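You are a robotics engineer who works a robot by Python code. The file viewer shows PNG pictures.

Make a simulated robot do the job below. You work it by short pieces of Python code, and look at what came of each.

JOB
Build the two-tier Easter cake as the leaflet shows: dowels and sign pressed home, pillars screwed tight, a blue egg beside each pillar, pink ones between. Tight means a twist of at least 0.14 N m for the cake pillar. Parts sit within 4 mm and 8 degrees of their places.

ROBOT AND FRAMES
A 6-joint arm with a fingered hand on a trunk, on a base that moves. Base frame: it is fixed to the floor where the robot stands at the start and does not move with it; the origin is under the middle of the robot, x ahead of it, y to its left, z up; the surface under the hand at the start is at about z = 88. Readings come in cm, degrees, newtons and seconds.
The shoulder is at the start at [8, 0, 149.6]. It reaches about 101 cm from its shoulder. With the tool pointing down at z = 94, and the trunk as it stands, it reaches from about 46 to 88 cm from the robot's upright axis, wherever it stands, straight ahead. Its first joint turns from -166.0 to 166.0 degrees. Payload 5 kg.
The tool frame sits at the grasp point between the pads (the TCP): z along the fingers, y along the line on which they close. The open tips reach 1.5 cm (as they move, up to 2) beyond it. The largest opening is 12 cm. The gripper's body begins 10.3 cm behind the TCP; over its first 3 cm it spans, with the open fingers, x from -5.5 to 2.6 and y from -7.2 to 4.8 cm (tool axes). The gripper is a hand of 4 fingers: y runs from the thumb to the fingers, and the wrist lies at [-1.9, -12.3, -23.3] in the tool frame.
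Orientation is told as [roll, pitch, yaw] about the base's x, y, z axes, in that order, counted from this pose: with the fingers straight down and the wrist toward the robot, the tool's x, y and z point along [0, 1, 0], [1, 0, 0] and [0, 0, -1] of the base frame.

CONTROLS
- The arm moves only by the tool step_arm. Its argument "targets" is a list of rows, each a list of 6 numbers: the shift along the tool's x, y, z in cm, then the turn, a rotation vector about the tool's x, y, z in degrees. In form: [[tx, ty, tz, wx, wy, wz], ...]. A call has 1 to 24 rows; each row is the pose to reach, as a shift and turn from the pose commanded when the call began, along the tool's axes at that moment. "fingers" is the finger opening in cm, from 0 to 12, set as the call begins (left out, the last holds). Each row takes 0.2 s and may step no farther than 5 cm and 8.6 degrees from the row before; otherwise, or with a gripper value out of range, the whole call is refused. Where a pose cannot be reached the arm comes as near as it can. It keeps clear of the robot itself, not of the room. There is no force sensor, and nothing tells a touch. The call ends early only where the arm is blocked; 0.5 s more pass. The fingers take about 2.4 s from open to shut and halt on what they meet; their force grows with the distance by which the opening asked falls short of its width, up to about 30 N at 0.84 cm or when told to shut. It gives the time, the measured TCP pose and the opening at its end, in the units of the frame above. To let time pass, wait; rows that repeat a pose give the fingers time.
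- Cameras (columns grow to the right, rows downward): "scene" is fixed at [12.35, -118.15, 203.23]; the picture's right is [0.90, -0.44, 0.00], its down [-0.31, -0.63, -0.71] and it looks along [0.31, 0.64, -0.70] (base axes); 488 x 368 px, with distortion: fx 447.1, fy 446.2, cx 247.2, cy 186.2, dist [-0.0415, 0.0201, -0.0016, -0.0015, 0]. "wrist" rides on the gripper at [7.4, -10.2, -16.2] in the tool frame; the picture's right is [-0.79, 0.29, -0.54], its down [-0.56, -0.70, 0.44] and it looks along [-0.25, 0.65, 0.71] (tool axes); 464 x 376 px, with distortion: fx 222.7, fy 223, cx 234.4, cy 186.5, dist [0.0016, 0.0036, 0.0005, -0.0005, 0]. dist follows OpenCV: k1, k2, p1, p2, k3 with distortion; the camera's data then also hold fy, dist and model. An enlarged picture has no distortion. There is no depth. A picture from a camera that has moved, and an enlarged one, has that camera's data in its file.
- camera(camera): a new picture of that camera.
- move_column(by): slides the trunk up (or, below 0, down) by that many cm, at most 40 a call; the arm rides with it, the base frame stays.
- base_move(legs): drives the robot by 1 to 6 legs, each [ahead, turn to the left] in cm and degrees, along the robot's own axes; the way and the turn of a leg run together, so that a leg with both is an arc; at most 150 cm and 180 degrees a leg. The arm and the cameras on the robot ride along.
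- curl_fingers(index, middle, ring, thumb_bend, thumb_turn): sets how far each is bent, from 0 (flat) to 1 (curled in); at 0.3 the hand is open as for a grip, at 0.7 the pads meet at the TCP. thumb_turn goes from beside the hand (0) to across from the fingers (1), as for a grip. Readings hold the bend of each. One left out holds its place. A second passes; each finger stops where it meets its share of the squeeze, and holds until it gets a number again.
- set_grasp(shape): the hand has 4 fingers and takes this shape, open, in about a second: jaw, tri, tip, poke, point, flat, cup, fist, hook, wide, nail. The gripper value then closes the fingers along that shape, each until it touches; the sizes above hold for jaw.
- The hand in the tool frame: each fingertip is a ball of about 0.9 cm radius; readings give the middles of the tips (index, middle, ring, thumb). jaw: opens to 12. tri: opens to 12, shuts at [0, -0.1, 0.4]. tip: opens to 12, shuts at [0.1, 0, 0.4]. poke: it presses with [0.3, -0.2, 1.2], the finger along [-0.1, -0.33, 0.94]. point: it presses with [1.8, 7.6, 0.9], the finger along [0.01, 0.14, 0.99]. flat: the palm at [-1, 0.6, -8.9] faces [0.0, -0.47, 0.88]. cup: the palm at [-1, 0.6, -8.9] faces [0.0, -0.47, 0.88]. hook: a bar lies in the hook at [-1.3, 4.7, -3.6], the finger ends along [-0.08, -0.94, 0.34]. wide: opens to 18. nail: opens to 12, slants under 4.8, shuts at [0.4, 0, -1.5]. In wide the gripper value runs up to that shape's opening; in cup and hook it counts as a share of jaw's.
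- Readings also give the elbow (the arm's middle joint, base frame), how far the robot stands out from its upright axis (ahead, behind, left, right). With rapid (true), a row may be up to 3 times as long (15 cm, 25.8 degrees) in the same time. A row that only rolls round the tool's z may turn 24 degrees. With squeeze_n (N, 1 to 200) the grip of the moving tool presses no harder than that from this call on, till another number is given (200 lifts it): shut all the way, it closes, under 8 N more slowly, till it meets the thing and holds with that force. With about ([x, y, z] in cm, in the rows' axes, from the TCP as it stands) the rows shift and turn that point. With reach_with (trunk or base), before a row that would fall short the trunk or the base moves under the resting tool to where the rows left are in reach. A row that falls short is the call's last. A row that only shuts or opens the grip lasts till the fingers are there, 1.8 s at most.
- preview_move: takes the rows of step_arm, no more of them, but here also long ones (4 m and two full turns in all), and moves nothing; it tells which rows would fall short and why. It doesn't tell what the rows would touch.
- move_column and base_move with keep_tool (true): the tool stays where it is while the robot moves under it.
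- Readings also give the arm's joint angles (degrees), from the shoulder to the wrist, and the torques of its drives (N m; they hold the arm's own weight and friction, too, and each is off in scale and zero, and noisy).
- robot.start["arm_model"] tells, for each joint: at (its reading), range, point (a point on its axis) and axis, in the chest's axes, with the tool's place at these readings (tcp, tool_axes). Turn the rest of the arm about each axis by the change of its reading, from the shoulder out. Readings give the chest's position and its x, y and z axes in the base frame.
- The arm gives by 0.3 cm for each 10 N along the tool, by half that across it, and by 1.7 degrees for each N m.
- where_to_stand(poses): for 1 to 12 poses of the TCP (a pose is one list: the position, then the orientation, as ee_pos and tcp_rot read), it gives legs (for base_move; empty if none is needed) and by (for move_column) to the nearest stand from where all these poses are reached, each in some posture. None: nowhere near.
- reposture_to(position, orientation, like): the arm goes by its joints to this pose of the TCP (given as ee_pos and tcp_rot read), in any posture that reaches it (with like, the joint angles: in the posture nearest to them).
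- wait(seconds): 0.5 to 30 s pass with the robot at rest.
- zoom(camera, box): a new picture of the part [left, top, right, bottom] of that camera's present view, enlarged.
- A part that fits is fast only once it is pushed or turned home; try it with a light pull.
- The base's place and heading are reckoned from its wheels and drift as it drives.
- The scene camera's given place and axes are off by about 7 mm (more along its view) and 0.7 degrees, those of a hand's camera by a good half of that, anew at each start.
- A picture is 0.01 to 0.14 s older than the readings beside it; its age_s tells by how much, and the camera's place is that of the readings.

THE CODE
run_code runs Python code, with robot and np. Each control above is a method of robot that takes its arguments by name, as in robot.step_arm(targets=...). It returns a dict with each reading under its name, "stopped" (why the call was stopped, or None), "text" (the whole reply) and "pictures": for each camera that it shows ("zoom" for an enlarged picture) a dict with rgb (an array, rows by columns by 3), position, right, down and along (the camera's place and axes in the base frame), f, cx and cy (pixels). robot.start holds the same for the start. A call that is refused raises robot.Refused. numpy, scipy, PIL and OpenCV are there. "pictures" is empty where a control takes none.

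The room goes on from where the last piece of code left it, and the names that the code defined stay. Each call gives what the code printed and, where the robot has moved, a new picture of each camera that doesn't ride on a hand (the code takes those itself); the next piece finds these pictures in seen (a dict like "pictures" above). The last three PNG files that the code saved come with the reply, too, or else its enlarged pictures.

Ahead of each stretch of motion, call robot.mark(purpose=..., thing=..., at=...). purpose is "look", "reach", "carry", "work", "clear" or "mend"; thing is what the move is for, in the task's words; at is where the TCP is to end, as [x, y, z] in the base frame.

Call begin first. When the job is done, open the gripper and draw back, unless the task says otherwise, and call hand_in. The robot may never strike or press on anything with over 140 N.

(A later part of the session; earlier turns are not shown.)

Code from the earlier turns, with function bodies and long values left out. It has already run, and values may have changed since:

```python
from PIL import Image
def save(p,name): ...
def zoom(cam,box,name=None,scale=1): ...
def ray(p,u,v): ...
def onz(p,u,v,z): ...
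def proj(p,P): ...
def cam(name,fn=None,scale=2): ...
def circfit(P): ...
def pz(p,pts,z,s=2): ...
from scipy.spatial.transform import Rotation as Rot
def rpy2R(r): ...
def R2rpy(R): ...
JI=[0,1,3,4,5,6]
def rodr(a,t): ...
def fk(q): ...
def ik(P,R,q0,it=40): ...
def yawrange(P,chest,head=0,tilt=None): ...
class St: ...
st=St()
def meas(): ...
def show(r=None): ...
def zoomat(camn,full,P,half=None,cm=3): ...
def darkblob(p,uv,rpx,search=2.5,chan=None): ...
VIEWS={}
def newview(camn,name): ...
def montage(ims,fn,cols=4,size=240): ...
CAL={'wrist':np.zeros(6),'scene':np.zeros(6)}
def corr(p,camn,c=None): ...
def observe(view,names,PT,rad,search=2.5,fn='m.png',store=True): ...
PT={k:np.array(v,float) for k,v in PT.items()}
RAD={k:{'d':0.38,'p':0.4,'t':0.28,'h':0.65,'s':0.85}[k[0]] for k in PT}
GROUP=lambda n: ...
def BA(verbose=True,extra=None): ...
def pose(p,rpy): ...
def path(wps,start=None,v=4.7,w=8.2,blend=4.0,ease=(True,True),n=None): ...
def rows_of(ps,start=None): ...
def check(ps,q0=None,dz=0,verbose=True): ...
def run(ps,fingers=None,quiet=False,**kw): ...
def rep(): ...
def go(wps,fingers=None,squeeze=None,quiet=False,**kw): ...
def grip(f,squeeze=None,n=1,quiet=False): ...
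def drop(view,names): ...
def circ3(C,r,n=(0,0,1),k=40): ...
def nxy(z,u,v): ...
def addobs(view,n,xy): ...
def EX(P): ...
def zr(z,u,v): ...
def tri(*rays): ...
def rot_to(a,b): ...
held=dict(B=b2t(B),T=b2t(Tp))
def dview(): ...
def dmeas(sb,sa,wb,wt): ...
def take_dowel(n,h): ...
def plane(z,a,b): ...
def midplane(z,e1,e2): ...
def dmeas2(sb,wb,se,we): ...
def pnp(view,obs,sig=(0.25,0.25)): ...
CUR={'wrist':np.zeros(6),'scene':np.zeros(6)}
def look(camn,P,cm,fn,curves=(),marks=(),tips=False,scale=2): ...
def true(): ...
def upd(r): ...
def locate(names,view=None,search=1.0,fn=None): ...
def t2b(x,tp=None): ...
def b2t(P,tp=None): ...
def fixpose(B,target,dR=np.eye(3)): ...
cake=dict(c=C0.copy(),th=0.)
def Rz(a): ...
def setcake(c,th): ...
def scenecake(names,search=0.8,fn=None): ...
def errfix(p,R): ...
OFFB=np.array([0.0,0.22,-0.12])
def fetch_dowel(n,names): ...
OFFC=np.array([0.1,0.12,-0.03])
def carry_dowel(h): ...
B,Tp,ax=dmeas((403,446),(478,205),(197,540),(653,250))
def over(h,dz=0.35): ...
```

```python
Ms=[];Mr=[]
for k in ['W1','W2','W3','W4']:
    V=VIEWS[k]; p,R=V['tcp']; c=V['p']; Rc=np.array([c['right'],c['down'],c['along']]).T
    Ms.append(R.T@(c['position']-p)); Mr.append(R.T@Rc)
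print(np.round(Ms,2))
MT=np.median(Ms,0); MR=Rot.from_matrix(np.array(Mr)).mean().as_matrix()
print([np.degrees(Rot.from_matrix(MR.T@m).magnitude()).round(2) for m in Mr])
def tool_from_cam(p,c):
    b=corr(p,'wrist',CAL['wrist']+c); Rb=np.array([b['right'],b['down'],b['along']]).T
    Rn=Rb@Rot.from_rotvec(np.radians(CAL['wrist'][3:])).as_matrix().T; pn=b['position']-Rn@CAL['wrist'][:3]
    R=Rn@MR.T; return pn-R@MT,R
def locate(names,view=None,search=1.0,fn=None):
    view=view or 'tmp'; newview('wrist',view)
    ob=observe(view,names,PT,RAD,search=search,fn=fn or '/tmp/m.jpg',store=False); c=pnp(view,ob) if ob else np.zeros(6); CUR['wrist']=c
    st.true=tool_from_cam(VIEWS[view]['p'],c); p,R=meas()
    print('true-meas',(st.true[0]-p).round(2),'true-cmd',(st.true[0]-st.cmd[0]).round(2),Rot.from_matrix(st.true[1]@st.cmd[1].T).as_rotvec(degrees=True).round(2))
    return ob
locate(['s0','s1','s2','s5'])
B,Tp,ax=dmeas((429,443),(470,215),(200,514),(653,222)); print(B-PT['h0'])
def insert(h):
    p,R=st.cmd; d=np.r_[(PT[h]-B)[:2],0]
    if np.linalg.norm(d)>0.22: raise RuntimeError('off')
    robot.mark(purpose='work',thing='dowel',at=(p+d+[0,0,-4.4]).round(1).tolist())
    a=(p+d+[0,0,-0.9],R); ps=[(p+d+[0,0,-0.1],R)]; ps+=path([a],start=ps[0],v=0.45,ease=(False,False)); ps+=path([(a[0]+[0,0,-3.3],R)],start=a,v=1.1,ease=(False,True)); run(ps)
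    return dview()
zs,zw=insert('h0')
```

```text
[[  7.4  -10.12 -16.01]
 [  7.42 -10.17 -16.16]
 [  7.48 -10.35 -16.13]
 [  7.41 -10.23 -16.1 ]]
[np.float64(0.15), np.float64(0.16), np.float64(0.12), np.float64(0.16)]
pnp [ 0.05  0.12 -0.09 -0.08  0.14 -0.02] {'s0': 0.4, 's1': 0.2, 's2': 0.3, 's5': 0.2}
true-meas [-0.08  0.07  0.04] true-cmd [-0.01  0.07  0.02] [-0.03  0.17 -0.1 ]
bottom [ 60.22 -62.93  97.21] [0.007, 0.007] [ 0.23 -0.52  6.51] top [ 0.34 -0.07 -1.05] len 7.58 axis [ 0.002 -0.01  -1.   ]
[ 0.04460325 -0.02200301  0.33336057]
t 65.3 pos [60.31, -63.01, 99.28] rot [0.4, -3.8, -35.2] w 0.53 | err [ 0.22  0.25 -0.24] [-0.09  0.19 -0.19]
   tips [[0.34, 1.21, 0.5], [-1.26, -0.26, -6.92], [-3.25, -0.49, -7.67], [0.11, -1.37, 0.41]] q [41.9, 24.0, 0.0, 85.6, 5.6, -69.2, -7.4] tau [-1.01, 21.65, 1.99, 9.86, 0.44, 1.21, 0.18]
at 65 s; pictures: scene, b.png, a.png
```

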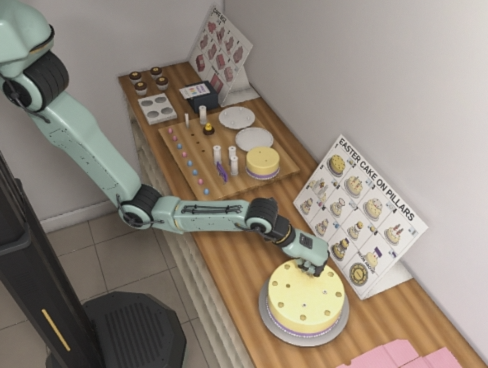

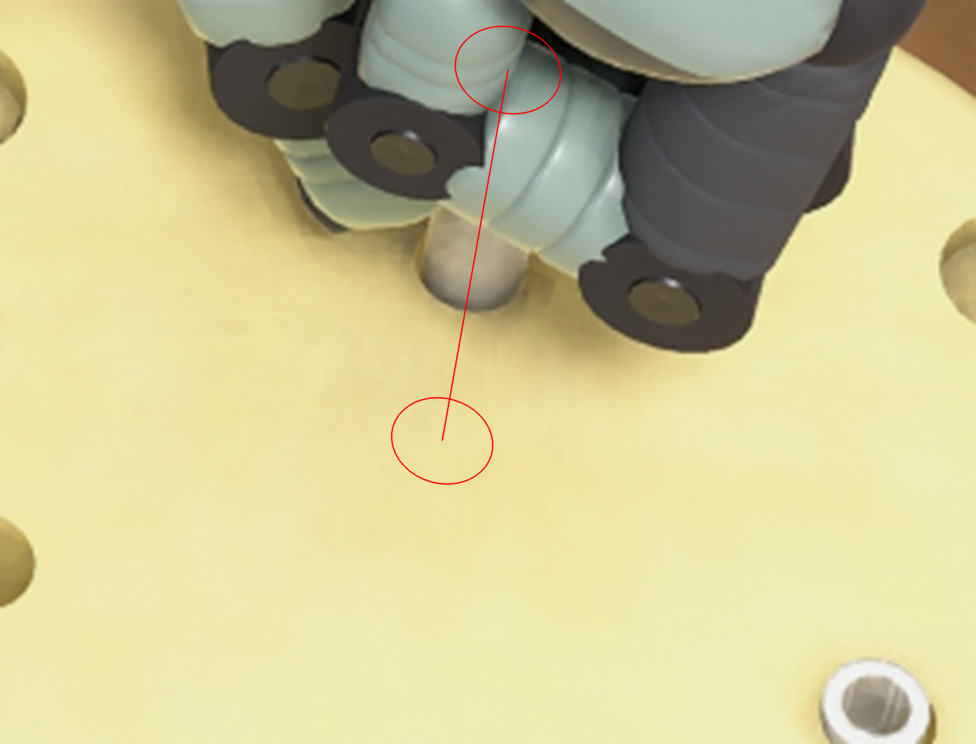

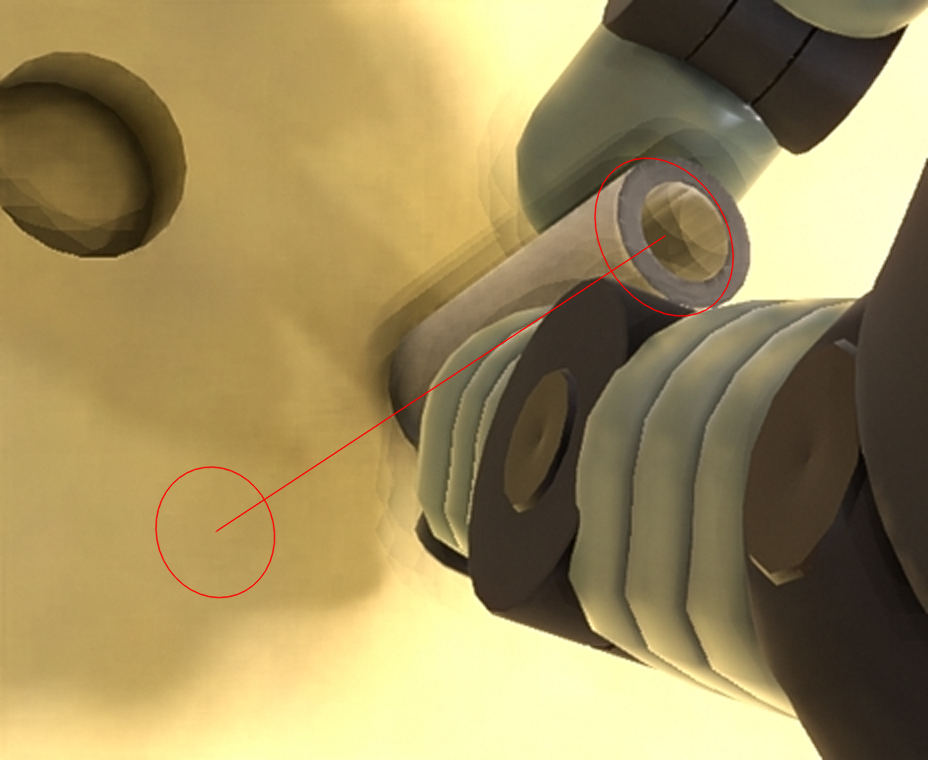

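```python
MT=np.array([7.42,-10.2,-16.15])
def release_up(f=3.2,dz=4.5,thing='dowel'):
    p,R=st.cmd
    robot.mark(purpose='clear',thing=thing,at=(p+[0,0,dz]).round(1).tolist())
    return [st.cmd]*2+path([(p+[0,0,dz],R)],v=2.2,ease=(True,False))
run(release_up(),fingers=3.2)
def fetch_dowel(n,names,yaw):
    R=rpy2R([0,0,yaw]); g=PT[n]+[0,0,-0.8]-R@[0.1,-0.05,0]
    robot.mark(purpose='reach',thing='dowel',at=g.round(1).tolist())
    go([pose(st.cmd[0]+[0,5,3],[0,0,-30]),pose(g+[0,-7,10],[0,0,yaw]),(g+[0,0,3]-OFFB,R)],blend=6)
    locate(names,fn='m.png')
    go([errfix(g+[-0.05,0,0.1],R)],v=1.8); locate(names); print('dowel in tool',b2t(PT[n]).round(2))
    return look('wrist',t2b([0,0,1]),6,'a.png',tips=True)
zw=fetch_dowel('d1',['d1','p1'],-10)
```

```text
t 67.9 pos [60.22, -63.21, 103.87] rot [0.4, -3.9, -35.1] w 3.27 | err [ 0.13  0.05 -0.15] [-0.14  0.11 -0.09]
   tips [[0.18, 2.44, 0.5], [-1.14, -0.51, -5.6], [-3.32, -0.91, -6.51], [-0.03, -2.63, 0.37]] q [41.8, 26.0, 0.0, 90.3, 5.3, -75.7, -6.7] tau [-0.38, 23.05, 2.31, 8.88, 0.63, 1.06, 0.28]
check rows 21 err 0.00 margin 15 elbow z 110 maxdq 8 q [-52.  27.  81. -32. -88.  57.]
t 72.6 pos [55.47, 22.87, 98.57] rot [-0.3, -0.2, -9.8] w 3.25 | err [-0.05  0.31 -0.2 ] [-0.33 -0.15  0.2 ]
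   tips [[0.18, 2.44, 0.5], [-1.14, -0.51, -5.6], [-3.32, -0.91, -6.51], [-0.03, -2.63, 0.37]] q [-52.3, 27.5, 0.0, 79.9, -32.2, -87.9, 56.9] tau [-0.71, 22.85, 1.89, 8.39, -0.81, 0.56, 0.22]
pnp [-0.07 -0.01  0.11 -0.02  0.01  0.08] {'d1': 0.3, 'p1': 0.3}
true-meas [ 0.06 -0.07 -0.07] true-cmd [ 0.01  0.24 -0.27] [-0.14 -0.25  0.2 ]
check rows 2 err 0.01 margin 28 elbow z 115 maxdq 2 q [-52.  27.  77. -32. -85.  59.]
t 73.4 pos [55.5, 22.73, 95.71] rot [0.1, 0.4, -9.8] w 3.25 | err [ 0.05  0.19 -0.3 ] [0.03 0.12 0.4 ]
   tips [[0.18, 2.44, 0.5], [-1.14, -0.51, -5.6], [-3.32, -0.91, -6.51], [-0.03, -2.63, 0.37]] q [-52.1, 26.9, 0.0, 76.4, -31.7, -84.5, 59.0] tau [-0.58, 22.76, 1.7, 8.73, -0.73, 0.67, 0.26]
pnp [ 0.02 -0.12  0.09  0.02  0.06  0.11] {'d1': 0.3, 'p1': 0.4}
true-meas [ 0.07  0.07 -0.04] true-cmd [ 0.11  0.26 -0.34] [ 0.02 -0.12  0.32]
dowel in tool [ 0.08 -0.1  -0.78]
at 73 s; pictures: scene, m.png, a.png
```

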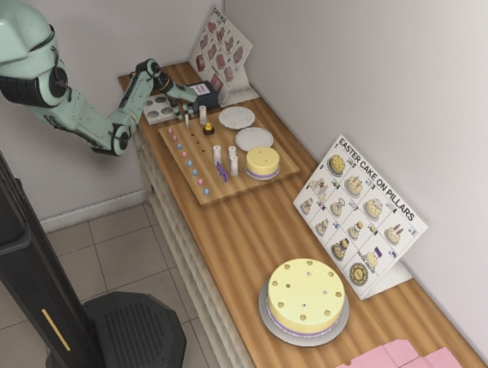

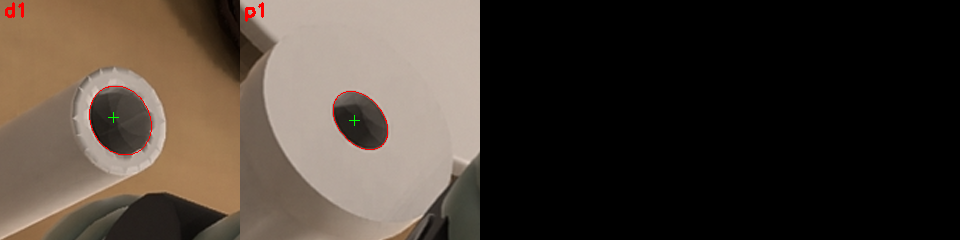

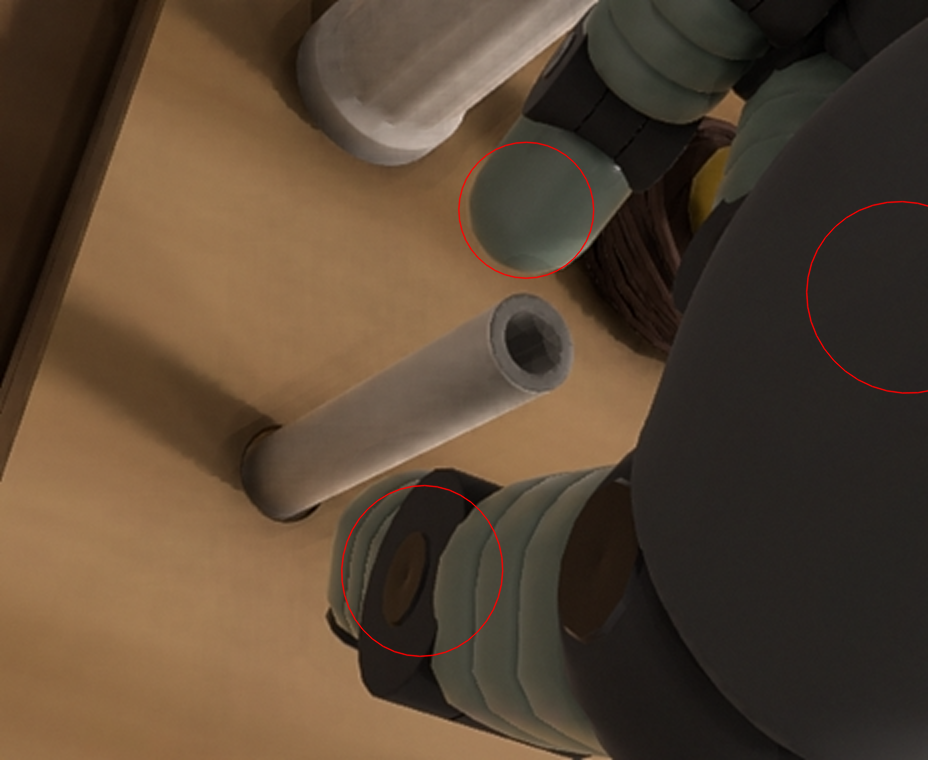

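```python
scenecake(['s%d'%i for i in range(8)]+['h1'])
cam('wrist','w.png')
zp1=look('wrist',[76.3,19.3,91],10,'a.png')
zps=look('scene',[76.3,19.3,91],9,'b.png')
```

```text
cake [ 57.1  -66.96   3.85] change [ 0.    0.   -0.02] {'s0': 0.01, 's1': 0.01, 's2': 0.01, 's3': 0.01, 's4': 0.01, 's5': 0.02, 's6': 0.0, 's7': 0.01, 'h1': 0.02}
at 73 s; pictures: w.png, a.png, b.png
```

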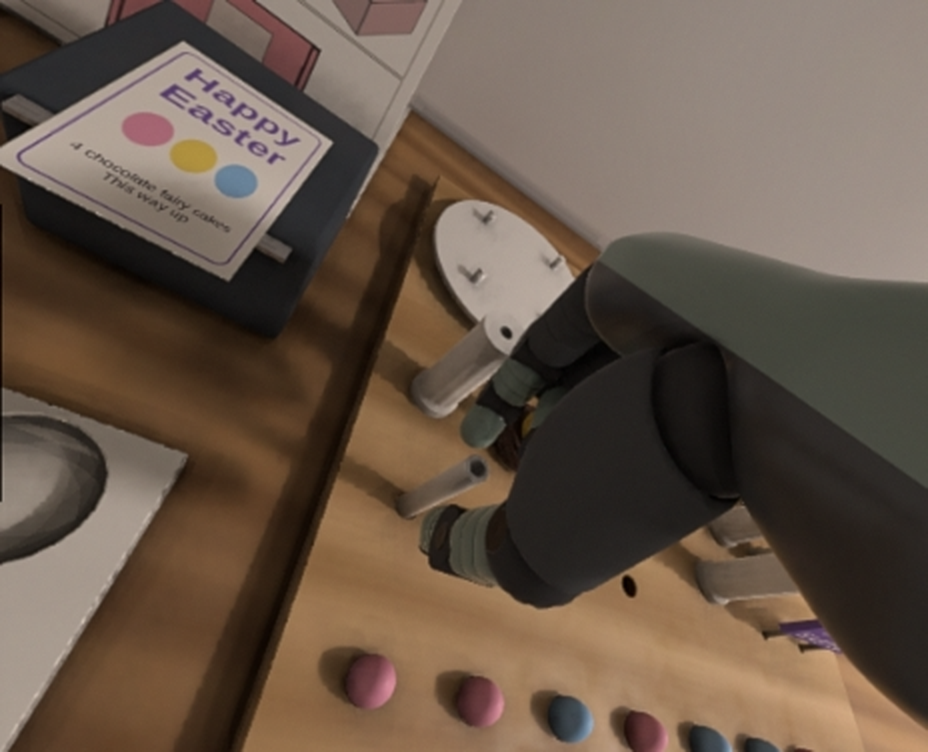

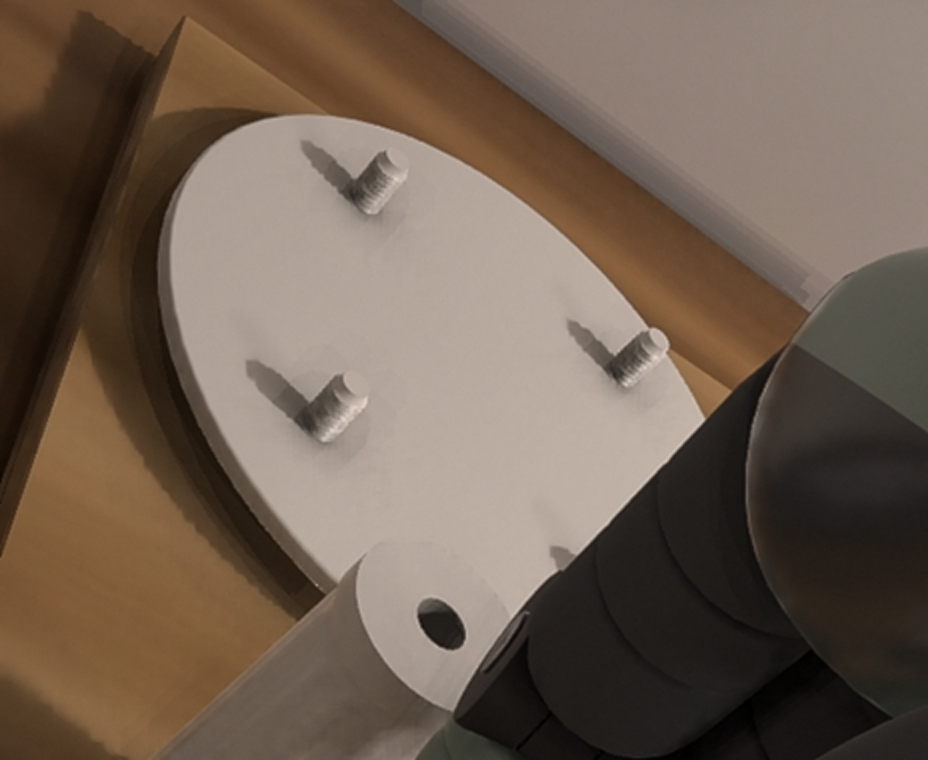

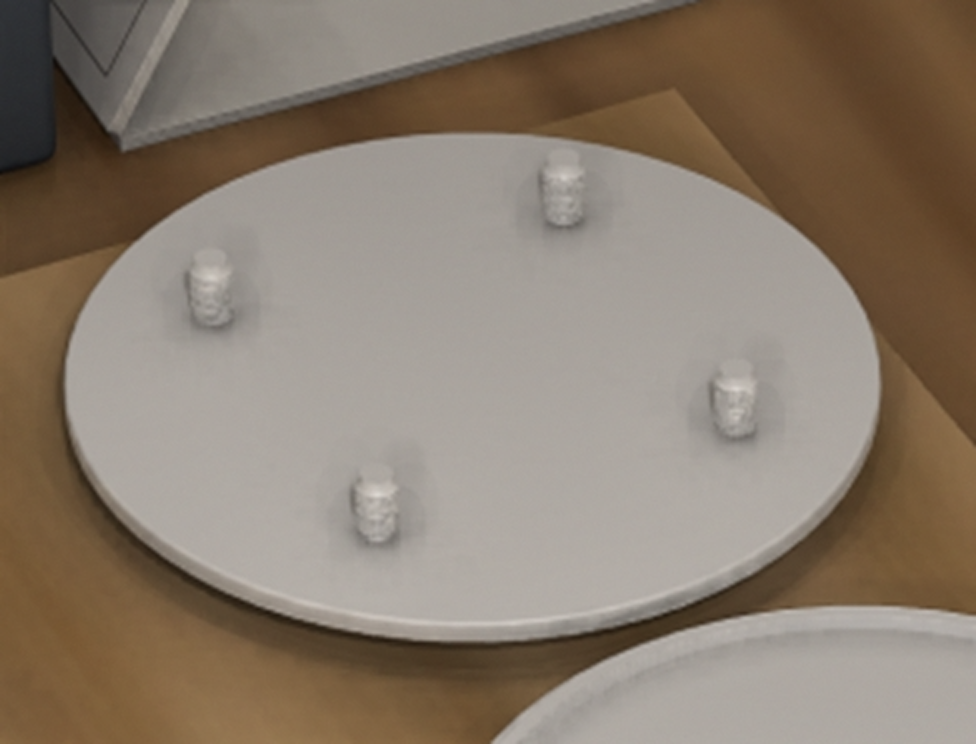

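```python
ST=[tri(zr(zps,*a),zr(zp1,*b)) for a,b in [((210,257),(353,383)),((563,157),(395,160)),((736,367),(658,338))]]
for s in ST: print(s[0].round(2),s[1])
zt=np.mean([s[0][2] for s in ST])
def zon(z,u,v,h):
    o,d=zr(z,u,v); return o+d*(h-o[2])/d[2]
SP=np.array([zon(zps,u,v,zt) for u,v in [(210,257),(563,157),(736,367),(375,473)]]); print(SP.round(2),SP.mean(0))
for h in (90.6,90.8,91,91.2,91.4):
    print(h,circfit([zon(zps,u,v,h) for u,v in [(66,380),(881,380),(460,132),(470,623),(150,530),(790,530),(200,191),(750,196)]])[:2],circfit([zon(zp1,u,v,h) for u,v in [(170,260),(310,114),(215,143),(500,207),(690,388),(222,420),(320,575)]])[:2])
print('board',tri(zr(zps,674,90),zr(zp1,186,17)))
grip(0,squeeze=8)
def carry_dowel(h,yaw):
    p0=st.cmd[0]; hov=PT[h]+[0,0,7.9]-OFFC+rpy2R([0,0,-35])@[-0.2,0.3,0]
    robot.mark(purpose='carry',thing='dowel',at=hov.round(1).tolist())
    ps=path([(p0+[0,0,2.5],st.cmd[1])],v=1.6,ease=(True,False))
    ps+=path([pose(p0+[0,0,12],[0,0,yaw]),pose(hov+[0,6,3],[0,0,-32]),pose(hov,[0,0,-35])],start=ps[-1],ease=(False,True),blend=5)
    check(ps); run(ps+ps[-1:])
    held['B']=np.array([0.2,-0.3,6.5]); held['T']=np.array([0.2,-0.1,-1.05])
    locate(['s%d'%i for i in range(8)])
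    return dview()
zs,zw=carry_dowel('h1',-10)
```

```text
[72.21 22.53 92.54] [0.005, 0.005]
[79.39 22.58 92.53] [0.034, 0.034]
[79.47 15.38 92.56] [0.027, 0.027]
[[72.21 22.53 92.54]
 [79.42 22.62 92.54]
 [79.51 15.43 92.54]
 [72.26 15.33 92.54]] [75.84805203 18.97675869 92.54360468]
90.6 (array([76.22, 19.76]), np.float64(7.53)) (array([76.52, 18.49]), np.float64(7.61))
90.8 (array([76.1 , 19.51]), np.float64(7.52)) (array([76.23, 18.62]), np.float64(7.54))
91 (array([75.99, 19.27]), np.float64(7.5)) (array([75.95, 18.75]), np.float64(7.47))
91.2 (array([75.88, 19.02]), np.float64(7.49)) (array([75.67, 18.87]), np.float64(7.39))
91.4 (array([75.77, 18.78]), np.float64(7.48)) (array([75.38, 19.  ]), np.float64(7.32))
board (array([83.88517553, 27.10419904, 89.85245438]), [0.007, 0.007])
t 75.3 pos [55.49, 22.71, 95.75] rot [0.1, 0.4, -9.8] w 0.87 | err [ 0.04  0.17 -0.26] [0.03 0.12 0.4 ]
   tips [[0.21, 1.41, 0.45], [-1.1, -0.46, -6.22], [-3.26, -0.82, -7.2], [-0.08, -1.23, 0.25]] q [-52.1, 26.9, 0.0, 76.5, -31.7, -84.5, 59.0] tau [-0.29, 22.38, 2.05, 9.35, -0.88, 0.6, 0.26]
check rows 24 err 0.00 margin 10 elbow z 109 maxdq 8 q [ 48.  23.  98.   8. -85. -12.]
t 81.3 pos [53.21, -64.23, 104.79] rot [0.1, -0.1, -34.8] w 0.94 | err [ 0.14  0.13 -0.02] [ 0.02 -0.14  0.2 ]
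   tips [[0.17, 1.32, 0.41], [-1.07, -0.27, -6.92], [-3.37, -0.44, -7.71], [0.12, -1.08, 0.26]] q [47.8, 23.4, 0.0, 97.9, 8.2, -85.0, -11.6] tau [-1.58, 20.95, 1.68, 8.85, 0.43, 1.11, 0.32]
pnp [ 0.07 -0.02 -0.16 -0.01  0.05 -0.02] {'s0': 0.5, 's1': 0.1, 's2': 0.2, 's3': 0.2, 's4': 27.6, 's5': 28.6, 's6': 0.4, 's7': 0.6}
true-meas [-0.04  0.01  0.06] true-cmd [0.1  0.14 0.04] [-0.06 -0.06  0.06]
at 81 s; pictures: scene, b.png, a.png
```

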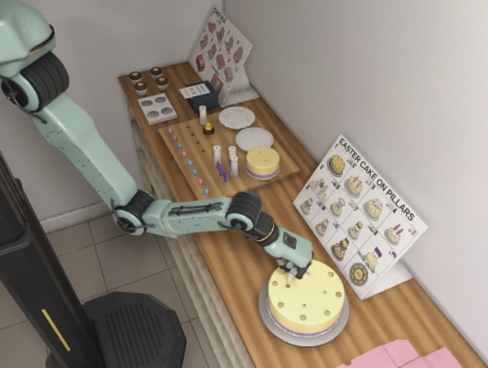

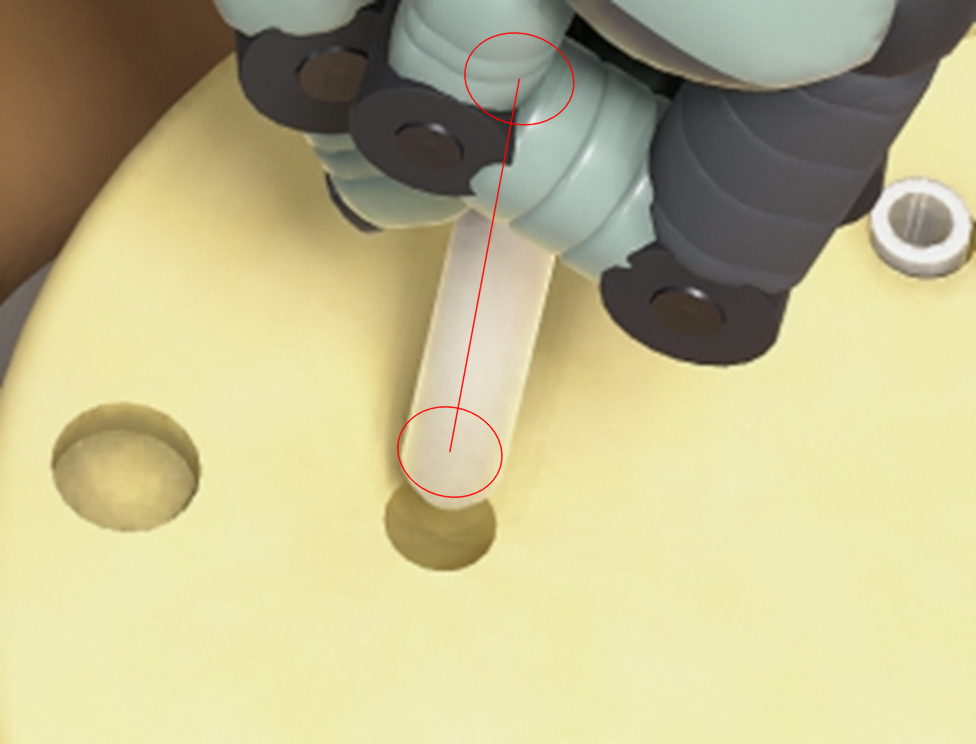

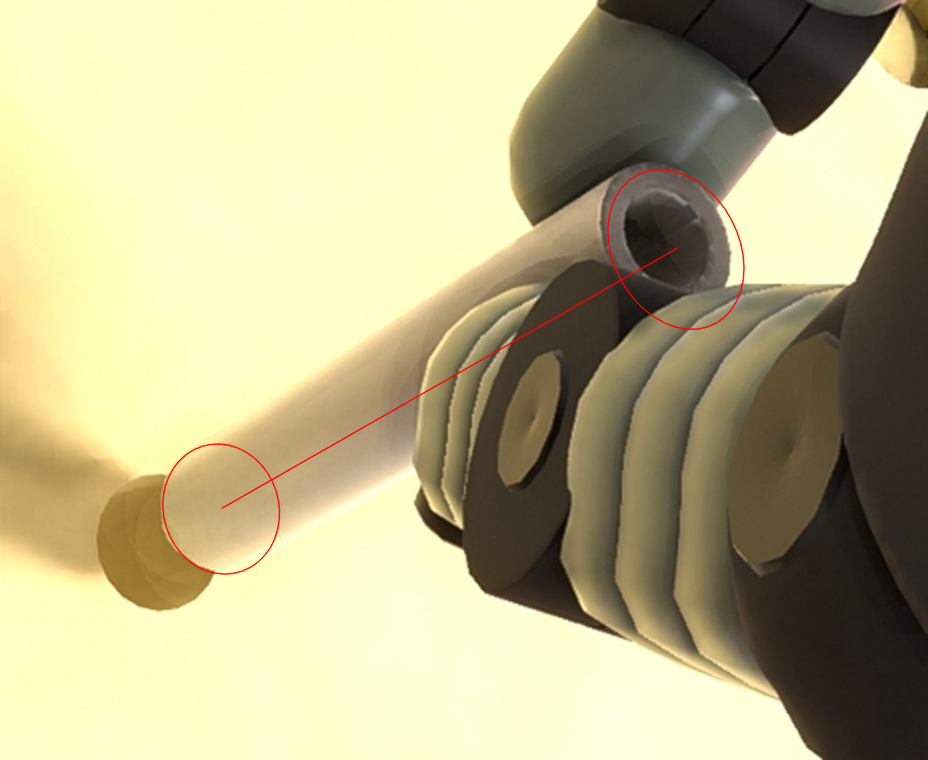

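```python
B,Tp,ax=dmeas((453,464),(500,258),(217,509),(665,238)); print(B-PT['h1'])
zs,zw=over('h1')
```

```text
bottom [ 53.07 -63.95  98.14] [0.002, 0.002] [ 0.17 -0.24  6.71] top [ 0.17  0.12 -0.74] len 7.46 axis [-0.038  0.027 -0.999]
[ 0.03526619 -0.04694042  1.26084696]
t 82.0 pos [52.92, -64.01, 103.79] rot [0.0, -2.7, -34.9] w 0.93 | err [ 0.14  0.12 -0.11] [ 0.   -0.02  0.1 ]
   tips [[0.17, 1.32, 0.41], [-1.07, -0.27, -6.92], [-3.37, -0.44, -7.71], [0.12, -1.08, 0.26]] q [48.1, 20.7, 0.0, 99.4, 8.8, -81.3, -12.1] tau [-1.17, 20.68, 2.13, 9.63, 0.48, 1.15, 0.29]
pnp [-0.07  0.11 -0.09  0.02  0.01 -0.01] {'s0': 0.6, 's1': 0.1, 's2': 0.2, 's3': 0.3, 's4': 32.8, 's5': 31.5, 's6': 0.4, 's7': 0.5}
true-meas [-0.06  0.06  0.11] true-cmd [ 0.08  0.18 -0.  ] [-0.08  0.07  0.03]
[-0.02849312  0.04254982  0.31100446]
at 82 s; pictures: scene, b.png, a.png
```

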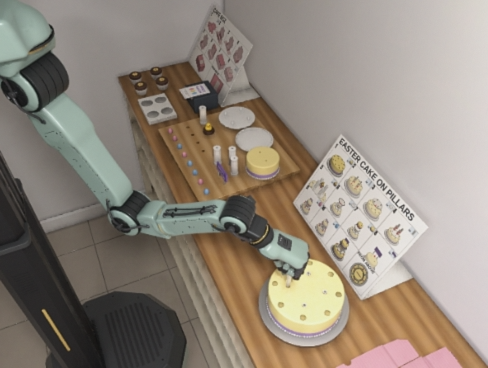

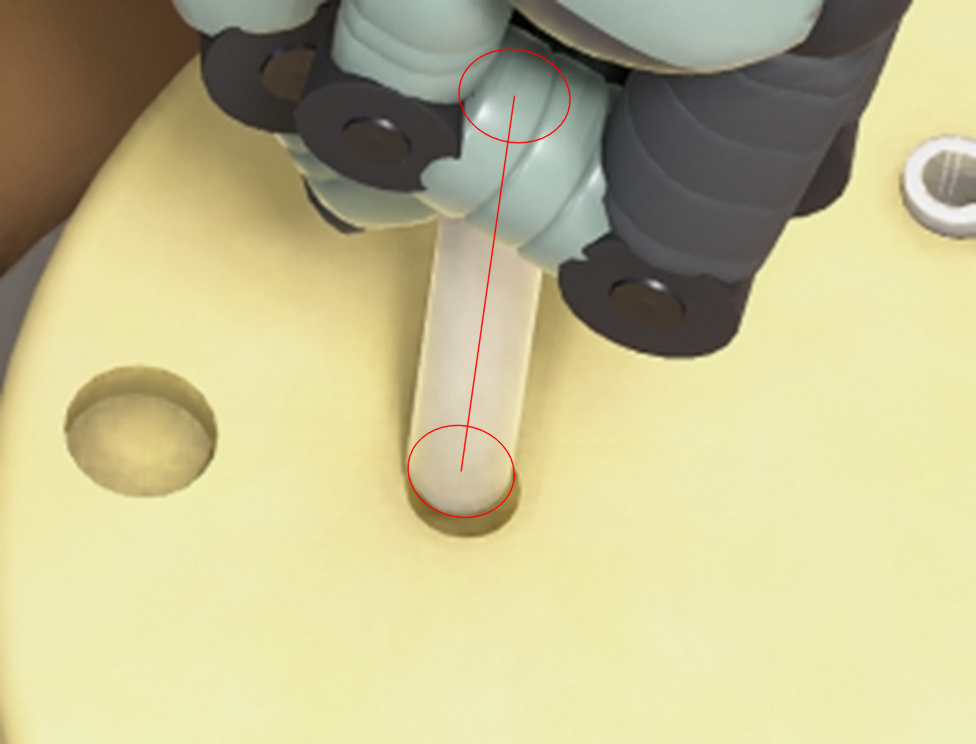

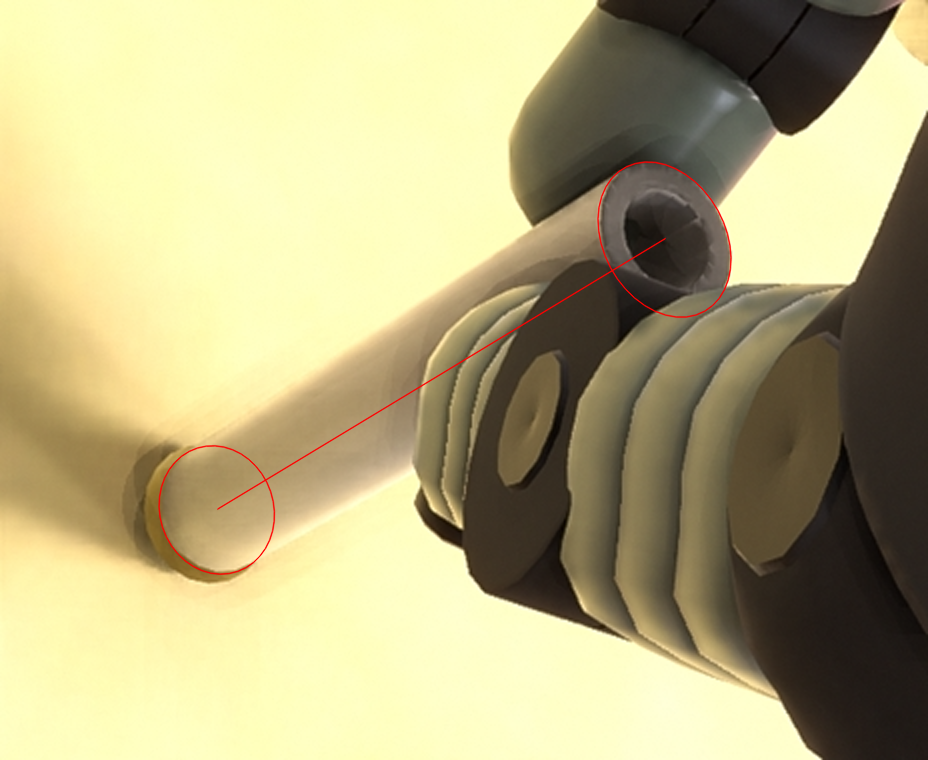

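```python
B=t2b(held['B']); zs,zw=insert('h1')
if abs(meas()[0][2]-st.cmd[0][2])>0.35: raise RuntimeError('resist')
run(release_up(dz=3.5),fingers=3.2)
robot.mark(purpose='reach',thing='dowel',at=(PT['h1']+[0,0,1.6]).round(1).tolist())
upd(robot.set_grasp(shape='poke')); show()
locate(['s%d'%i for i in range(8)])
zs=look('scene',cake['c']+[0,0,3],12,'b.png',tips=True); zw=look('wrist',cake['c'],12,'a.png',tips=True)
```

```text
t 83.6 pos [53.01, -63.98, 99.58] rot [0.0, -2.6, -34.9] w 0.94 | err [ 0.2   0.19 -0.12] [0.06 0.06 0.1 ]
   tips [[0.17, 1.32, 0.41], [-1.07, -0.27, -6.92], [-3.37, -0.44, -7.71], [0.12, -1.08, 0.26]] q [48.2, 18.7, 0.0, 94.9, 9.2, -74.9, -13.3] tau [-0.08, 19.27, 1.79, 9.43, 0.55, 1.17, 0.19]
t 85.8 pos [52.87, -64.12, 103.18] rot [-0.1, -2.8, -34.9] w 3.31 | err [ 0.06  0.05 -0.02] [-0.13 -0.05  0.1 ]
   tips [[0.1, 2.48, 0.57], [-1.15, -0.44, -5.63], [-3.3, -0.93, -6.51], [-0.03, -2.54, 0.32]] q [48.2, 20.2, 0.0, 98.6, 8.9, -80.1, -12.4] tau [-0.51, 20.59, 1.21, 8.09, 0.6, 1.19, 0.26]
t 87.4 pos [52.87, -64.12, 103.18] rot [-0.1, -2.7, -34.9] w 0.0 stop None
  tips [[0.08, 0.96, 0.62], [-1.18, -0.42, -5.05], [-3.28, -0.79, -6.22], [4.89, 4.42, -3.56]] bend [0.64, 0.9, 0.93, 0.0, 0.09]
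  q [48.2, 20.3, 0.0, 98.6, 8.9, -80.2, -12.4] tau [-0.91, 20.49, 2.29, 9.3, 0.65, 1.23, 0.33] chest [0.35, -20.56, 149.58]
pnp [ 0.12  0.01 -0.01 -0.03  0.04  0.04] {'s0': 0.6, 's1': 0.1, 's2': 0.3, 's3': 0.6, 's4': 32.8, 's5': 0.4, 's6': 0.1, 's7': 0.5}
true-meas [-0.08  0.04 -0.06] true-cmd [-0.02  0.09 -0.08] [-0.04  0.04  0.07]
at 87 s; pictures: scene, b.png, a.png
```

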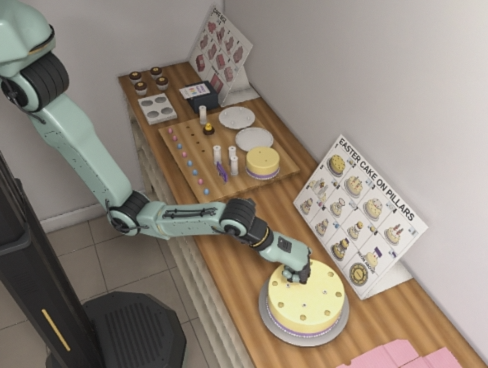

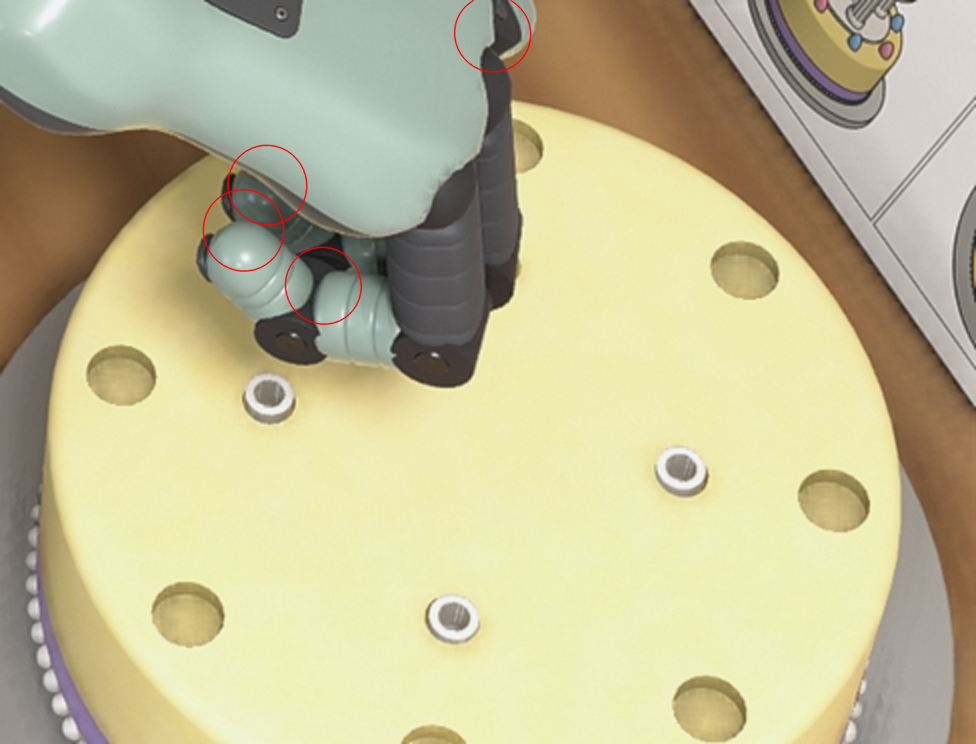

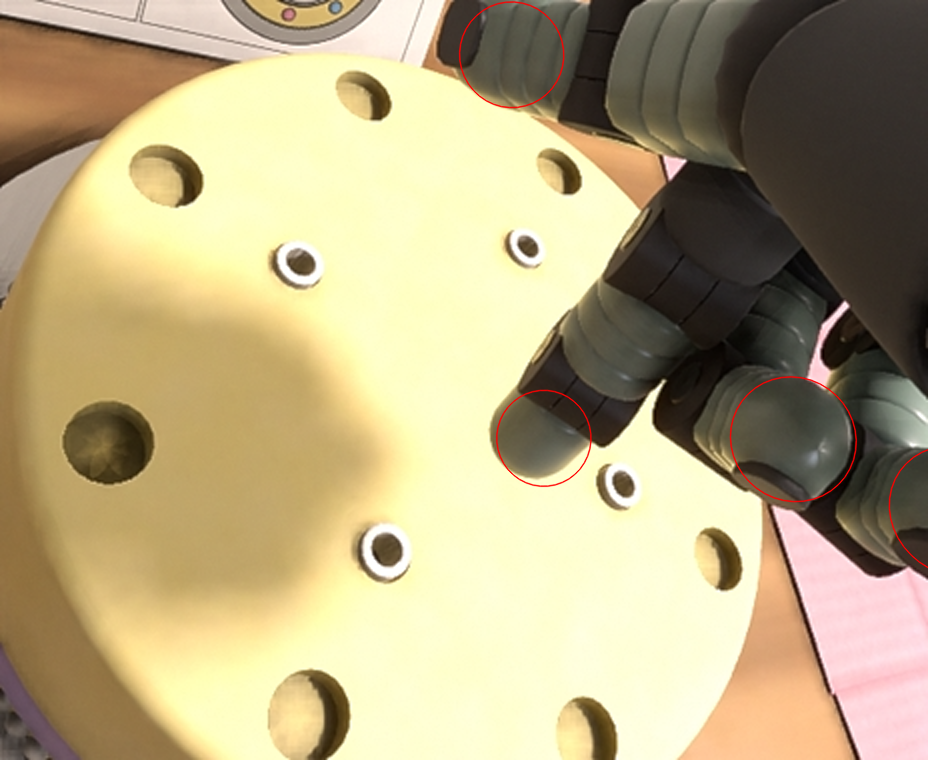

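```python
def dowel_tops(names=('h0','h1','h2','h3'),z0=0.2,fn='m.png'):
    Q={n:PT[n]+[0,0,z0] for n in names}
    newview('scene','Sx'); a=observe('Sx',names,Q,0.38,search=0.6,fn='/tmp/m1.jpg',store=False)
    sv=CAL['wrist'].copy(); CAL['wrist']=sv+CUR['wrist']
    try:
        newview('wrist','Wx'); b=observe('Wx',names,Q,0.38,search=0.6,fn='/tmp/m2.jpg',store=False); qw=corr(VIEWS['Wx']['p'],'wrist')
    finally: CAL['wrist']=sv
    qs=corr(VIEWS['Sx']['p'],'scene')
    def rr(q,xy):
        d=np.array([q['right'],q['down'],q['along']]).T@np.r_[xy,1]; return q['position'],d/np.linalg.norm(d)
    for n in names:
        if n in a and n in b:
            P,e=tri(rr(qs,a[n]),rr(qw,b[n])); print(n,(P-PT[n]).round(2),e)
    Image.fromarray(np.vstack([np.array(Image.open('/tmp/m1.jpg')),np.array(Image.open('/tmp/m2.jpg'))])).save(fn)
dowel_tops()
fd=np.array([-0.1,-0.33,0.94]); R1=rpy2R([0,0,-35]); RP=rot_to(R1@fd,[0,0,-1])@R1; print(R2rpy(RP))
ball=np.array([0.39,0.1,0.35])
def pokepose(P,h,off=np.zeros(3)): return (np.array(P)+[0,0,0.9+h]-RP@ball-off,RP)
go([pokepose(PT['h1'],1.2,OFFC)],v=2.5,w=6)
locate(['s0','s1','s2','s3','s6','s7'])
zs=look('scene',PT['h1']+[0,0,3],7,'b.png',tips=True); zw=look('wrist',PT['h1']+[0,0,2],5,'a.png',tips=True)
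```

```text
h0 [ 0.08 -0.06  0.12] [0.026, 0.026]
h1 [0.02 0.06 0.28] [0.005, 0.005]
h2 [-0.02 -0.06  0.26] [0.009, 0.009]
h3 [-0.05  0.04  0.26] [0.005, 0.005]
[  6.07245641 -19.24378718 -36.03040299]
check rows 4 err 0.00 margin 39 elbow z 110 maxdq 8 q [ 53.  10.  98.  24. -56. -21.]
t 88.7 pos [52.67, -64.17, 99.05] rot [6.0, -19.1, -35.8] w 0.0 | err [ 0.14  0.08 -0.22] [0.03 0.16 0.21]
   tips [[0.7, -1.72, -0.35], [-1.14, -0.44, -5.48], [-3.3, -0.94, -6.55], [2.12, 1.43, -4.66]] q [53.1, 9.8, 0.0, 98.0, 23.8, -56.1, -20.6] tau [-0.05, 17.48, 2.04, 9.64, 0.98, 1.47, 0.21]
pnp [ 0.01  0.07 -0.07  0.01  0.08 -0.08] {'s0': 0.6, 's1': 0.1, 's2': 0.4, 's3': 36.1, 's6': 0.1, 's7': 0.3}
true-meas [-0.06  0.03  0.24] true-cmd [0.08 0.11 0.02] [-0.03  0.03  0.17]
at 89 s; pictures: scene, m.png, b.png, a.png
```

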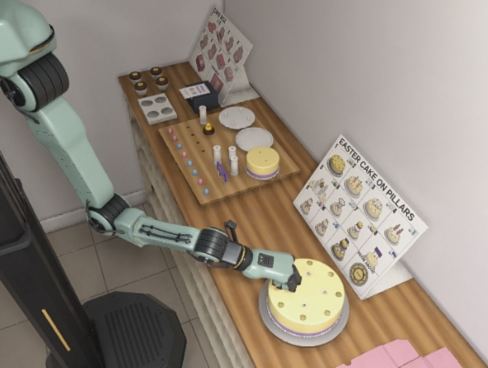

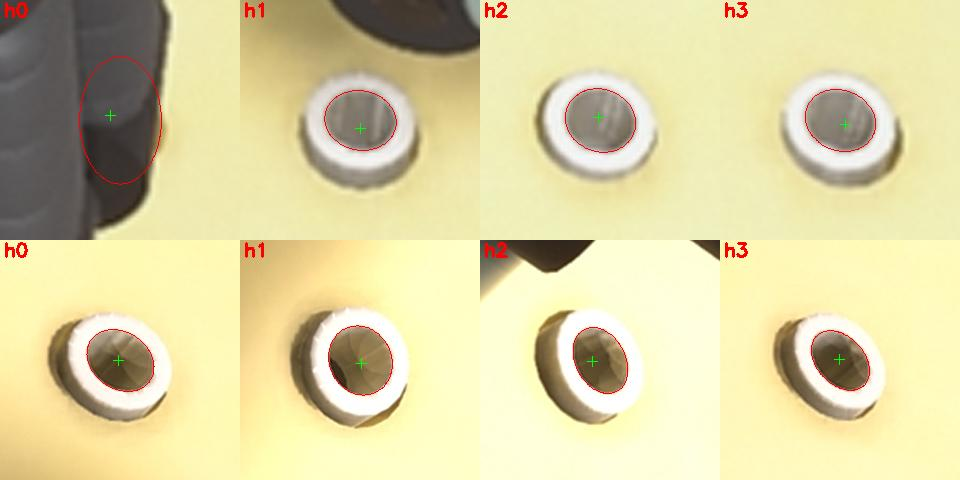

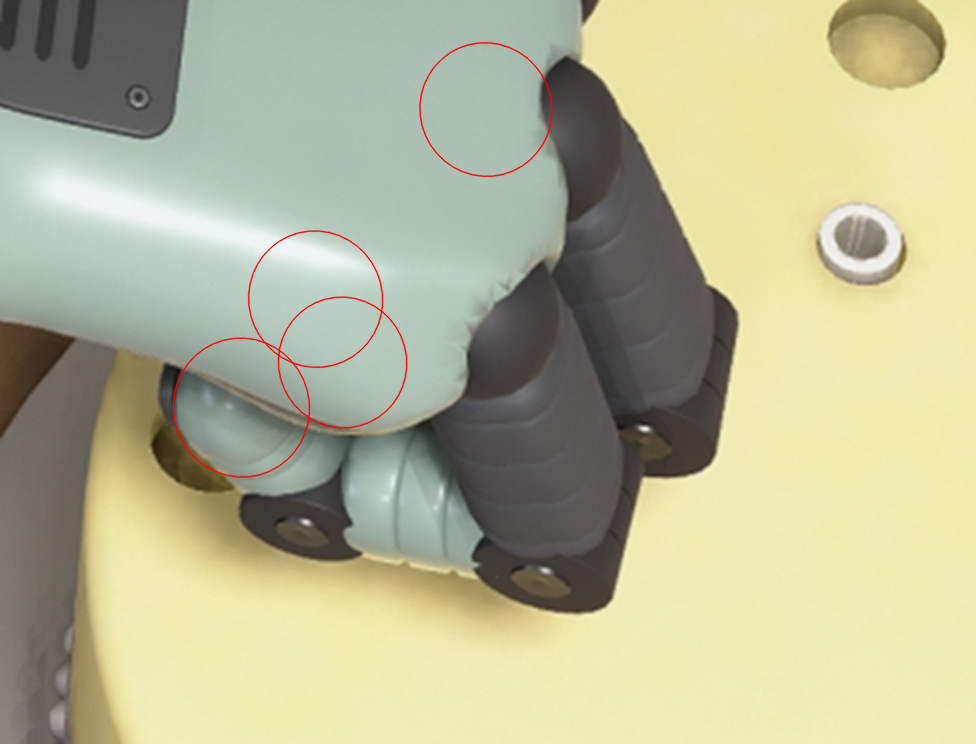

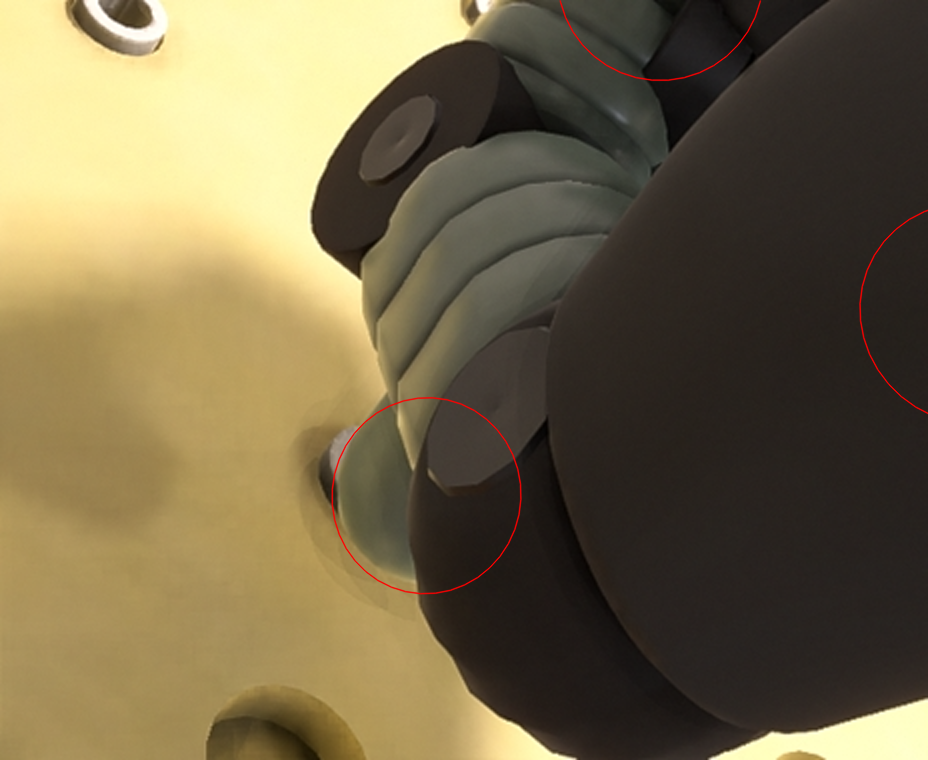

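```python
upd(robot.wait(seconds=1.0)); show()
```

```text
t 89.7 pos [52.66, -64.19, 99.1] rot [5.9, -19.0, -36.0] w 0.0 stop None
  tips [[0.7, -1.72, -0.35], [-1.14, -0.44, -5.48], [-3.3, -0.94, -6.55], [2.12, 1.43, -4.66]] bend [0.75, 0.93, 0.95, 1.0, 0.84]
  q [53.1, 9.8, 0.0, 98.0, 23.7, -56.2, -20.5] tau [-0.58, 16.98, 1.9, 9.14, 0.82, 1.32, 0.19] chest [0.36, -20.57, 149.58]
at 90 s; pictures: scene
```

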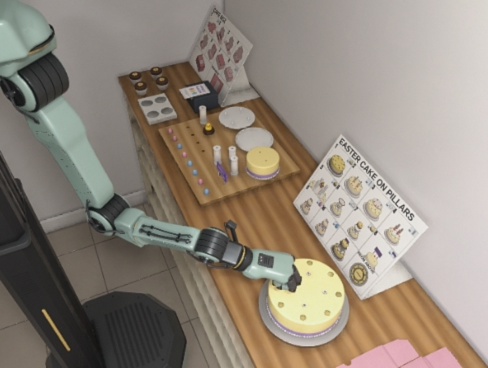

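```python
ball=np.array([0.7,-1.72,-0.35]); tau0=np.array(st.last['joint torques'])[JI]
def force(tau0,q0=None):
    q=np.array(st.last['joint angles'])[JI]; p,R,pts,ax=fk(q); J=np.cross(ax,p-pts)/100
    dt=np.array(st.last['joint torques'])[JI]-tau0; w=np.array([1/.5,1/.7,1/.5,1/.15,1/.15,1/.06])
    return (-np.linalg.lstsq(J*w[:,None],dt*w,rcond=None)[0]).round(1)
off=np.array([0.1,0.1,0])
robot.mark(purpose='work',thing='dowel',at=pokepose(PT['h1'],-0.1)[0].round(1).tolist())
a=pokepose(PT['h1'],0.7,off); b=pokepose(PT['h1'],-0.6,off)
run(path([a],v=1.0)+path([b],start=a,v=0.4))
print('force',force(tau0)); locate(['s0','s1','s2','s6','s7']); print('ball',(t2b(st.last['fingertips'][0])-PT['h1']).round(2))
zw=look('wrist',PT['h1']+[0,0,1],4,'a.png',tips=True)
```

```text
t 92.0 pos [53.89, -65.43, 98.08] rot [6.1, -19.4, -35.9] w 0.0 | err [-0.09  0.14  0.73] [-0.07 -0.14  0.14]
   tips [[0.69, -1.47, -0.38], [-1.14, -0.44, -5.48], [-3.3, -0.94, -6.55], [2.12, 1.43, -4.66]] q [52.6, 12.1, 0.0, 92.6, 24.3, -52.9, -21.6] tau [-0.98, 11.65, 1.73, 3.99, 0.15, 0.1, 0.05]
force [-3.   1.3 10.5]
pnp [ 0.01 -0.04  0.13  0.02  0.08 -0.02] {'s0': 0.7, 's1': 0.1, 's2': 0.4, 's6': 0.2, 's7': 0.6}
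true-meas [ 0.03  0.09 -0.02] true-cmd [-0.06  0.24  0.72] [-0.13 -0.16  0.08]
ball [ 0.02 -0.01  1.12]
at 92 s; pictures: scene, a.png
```

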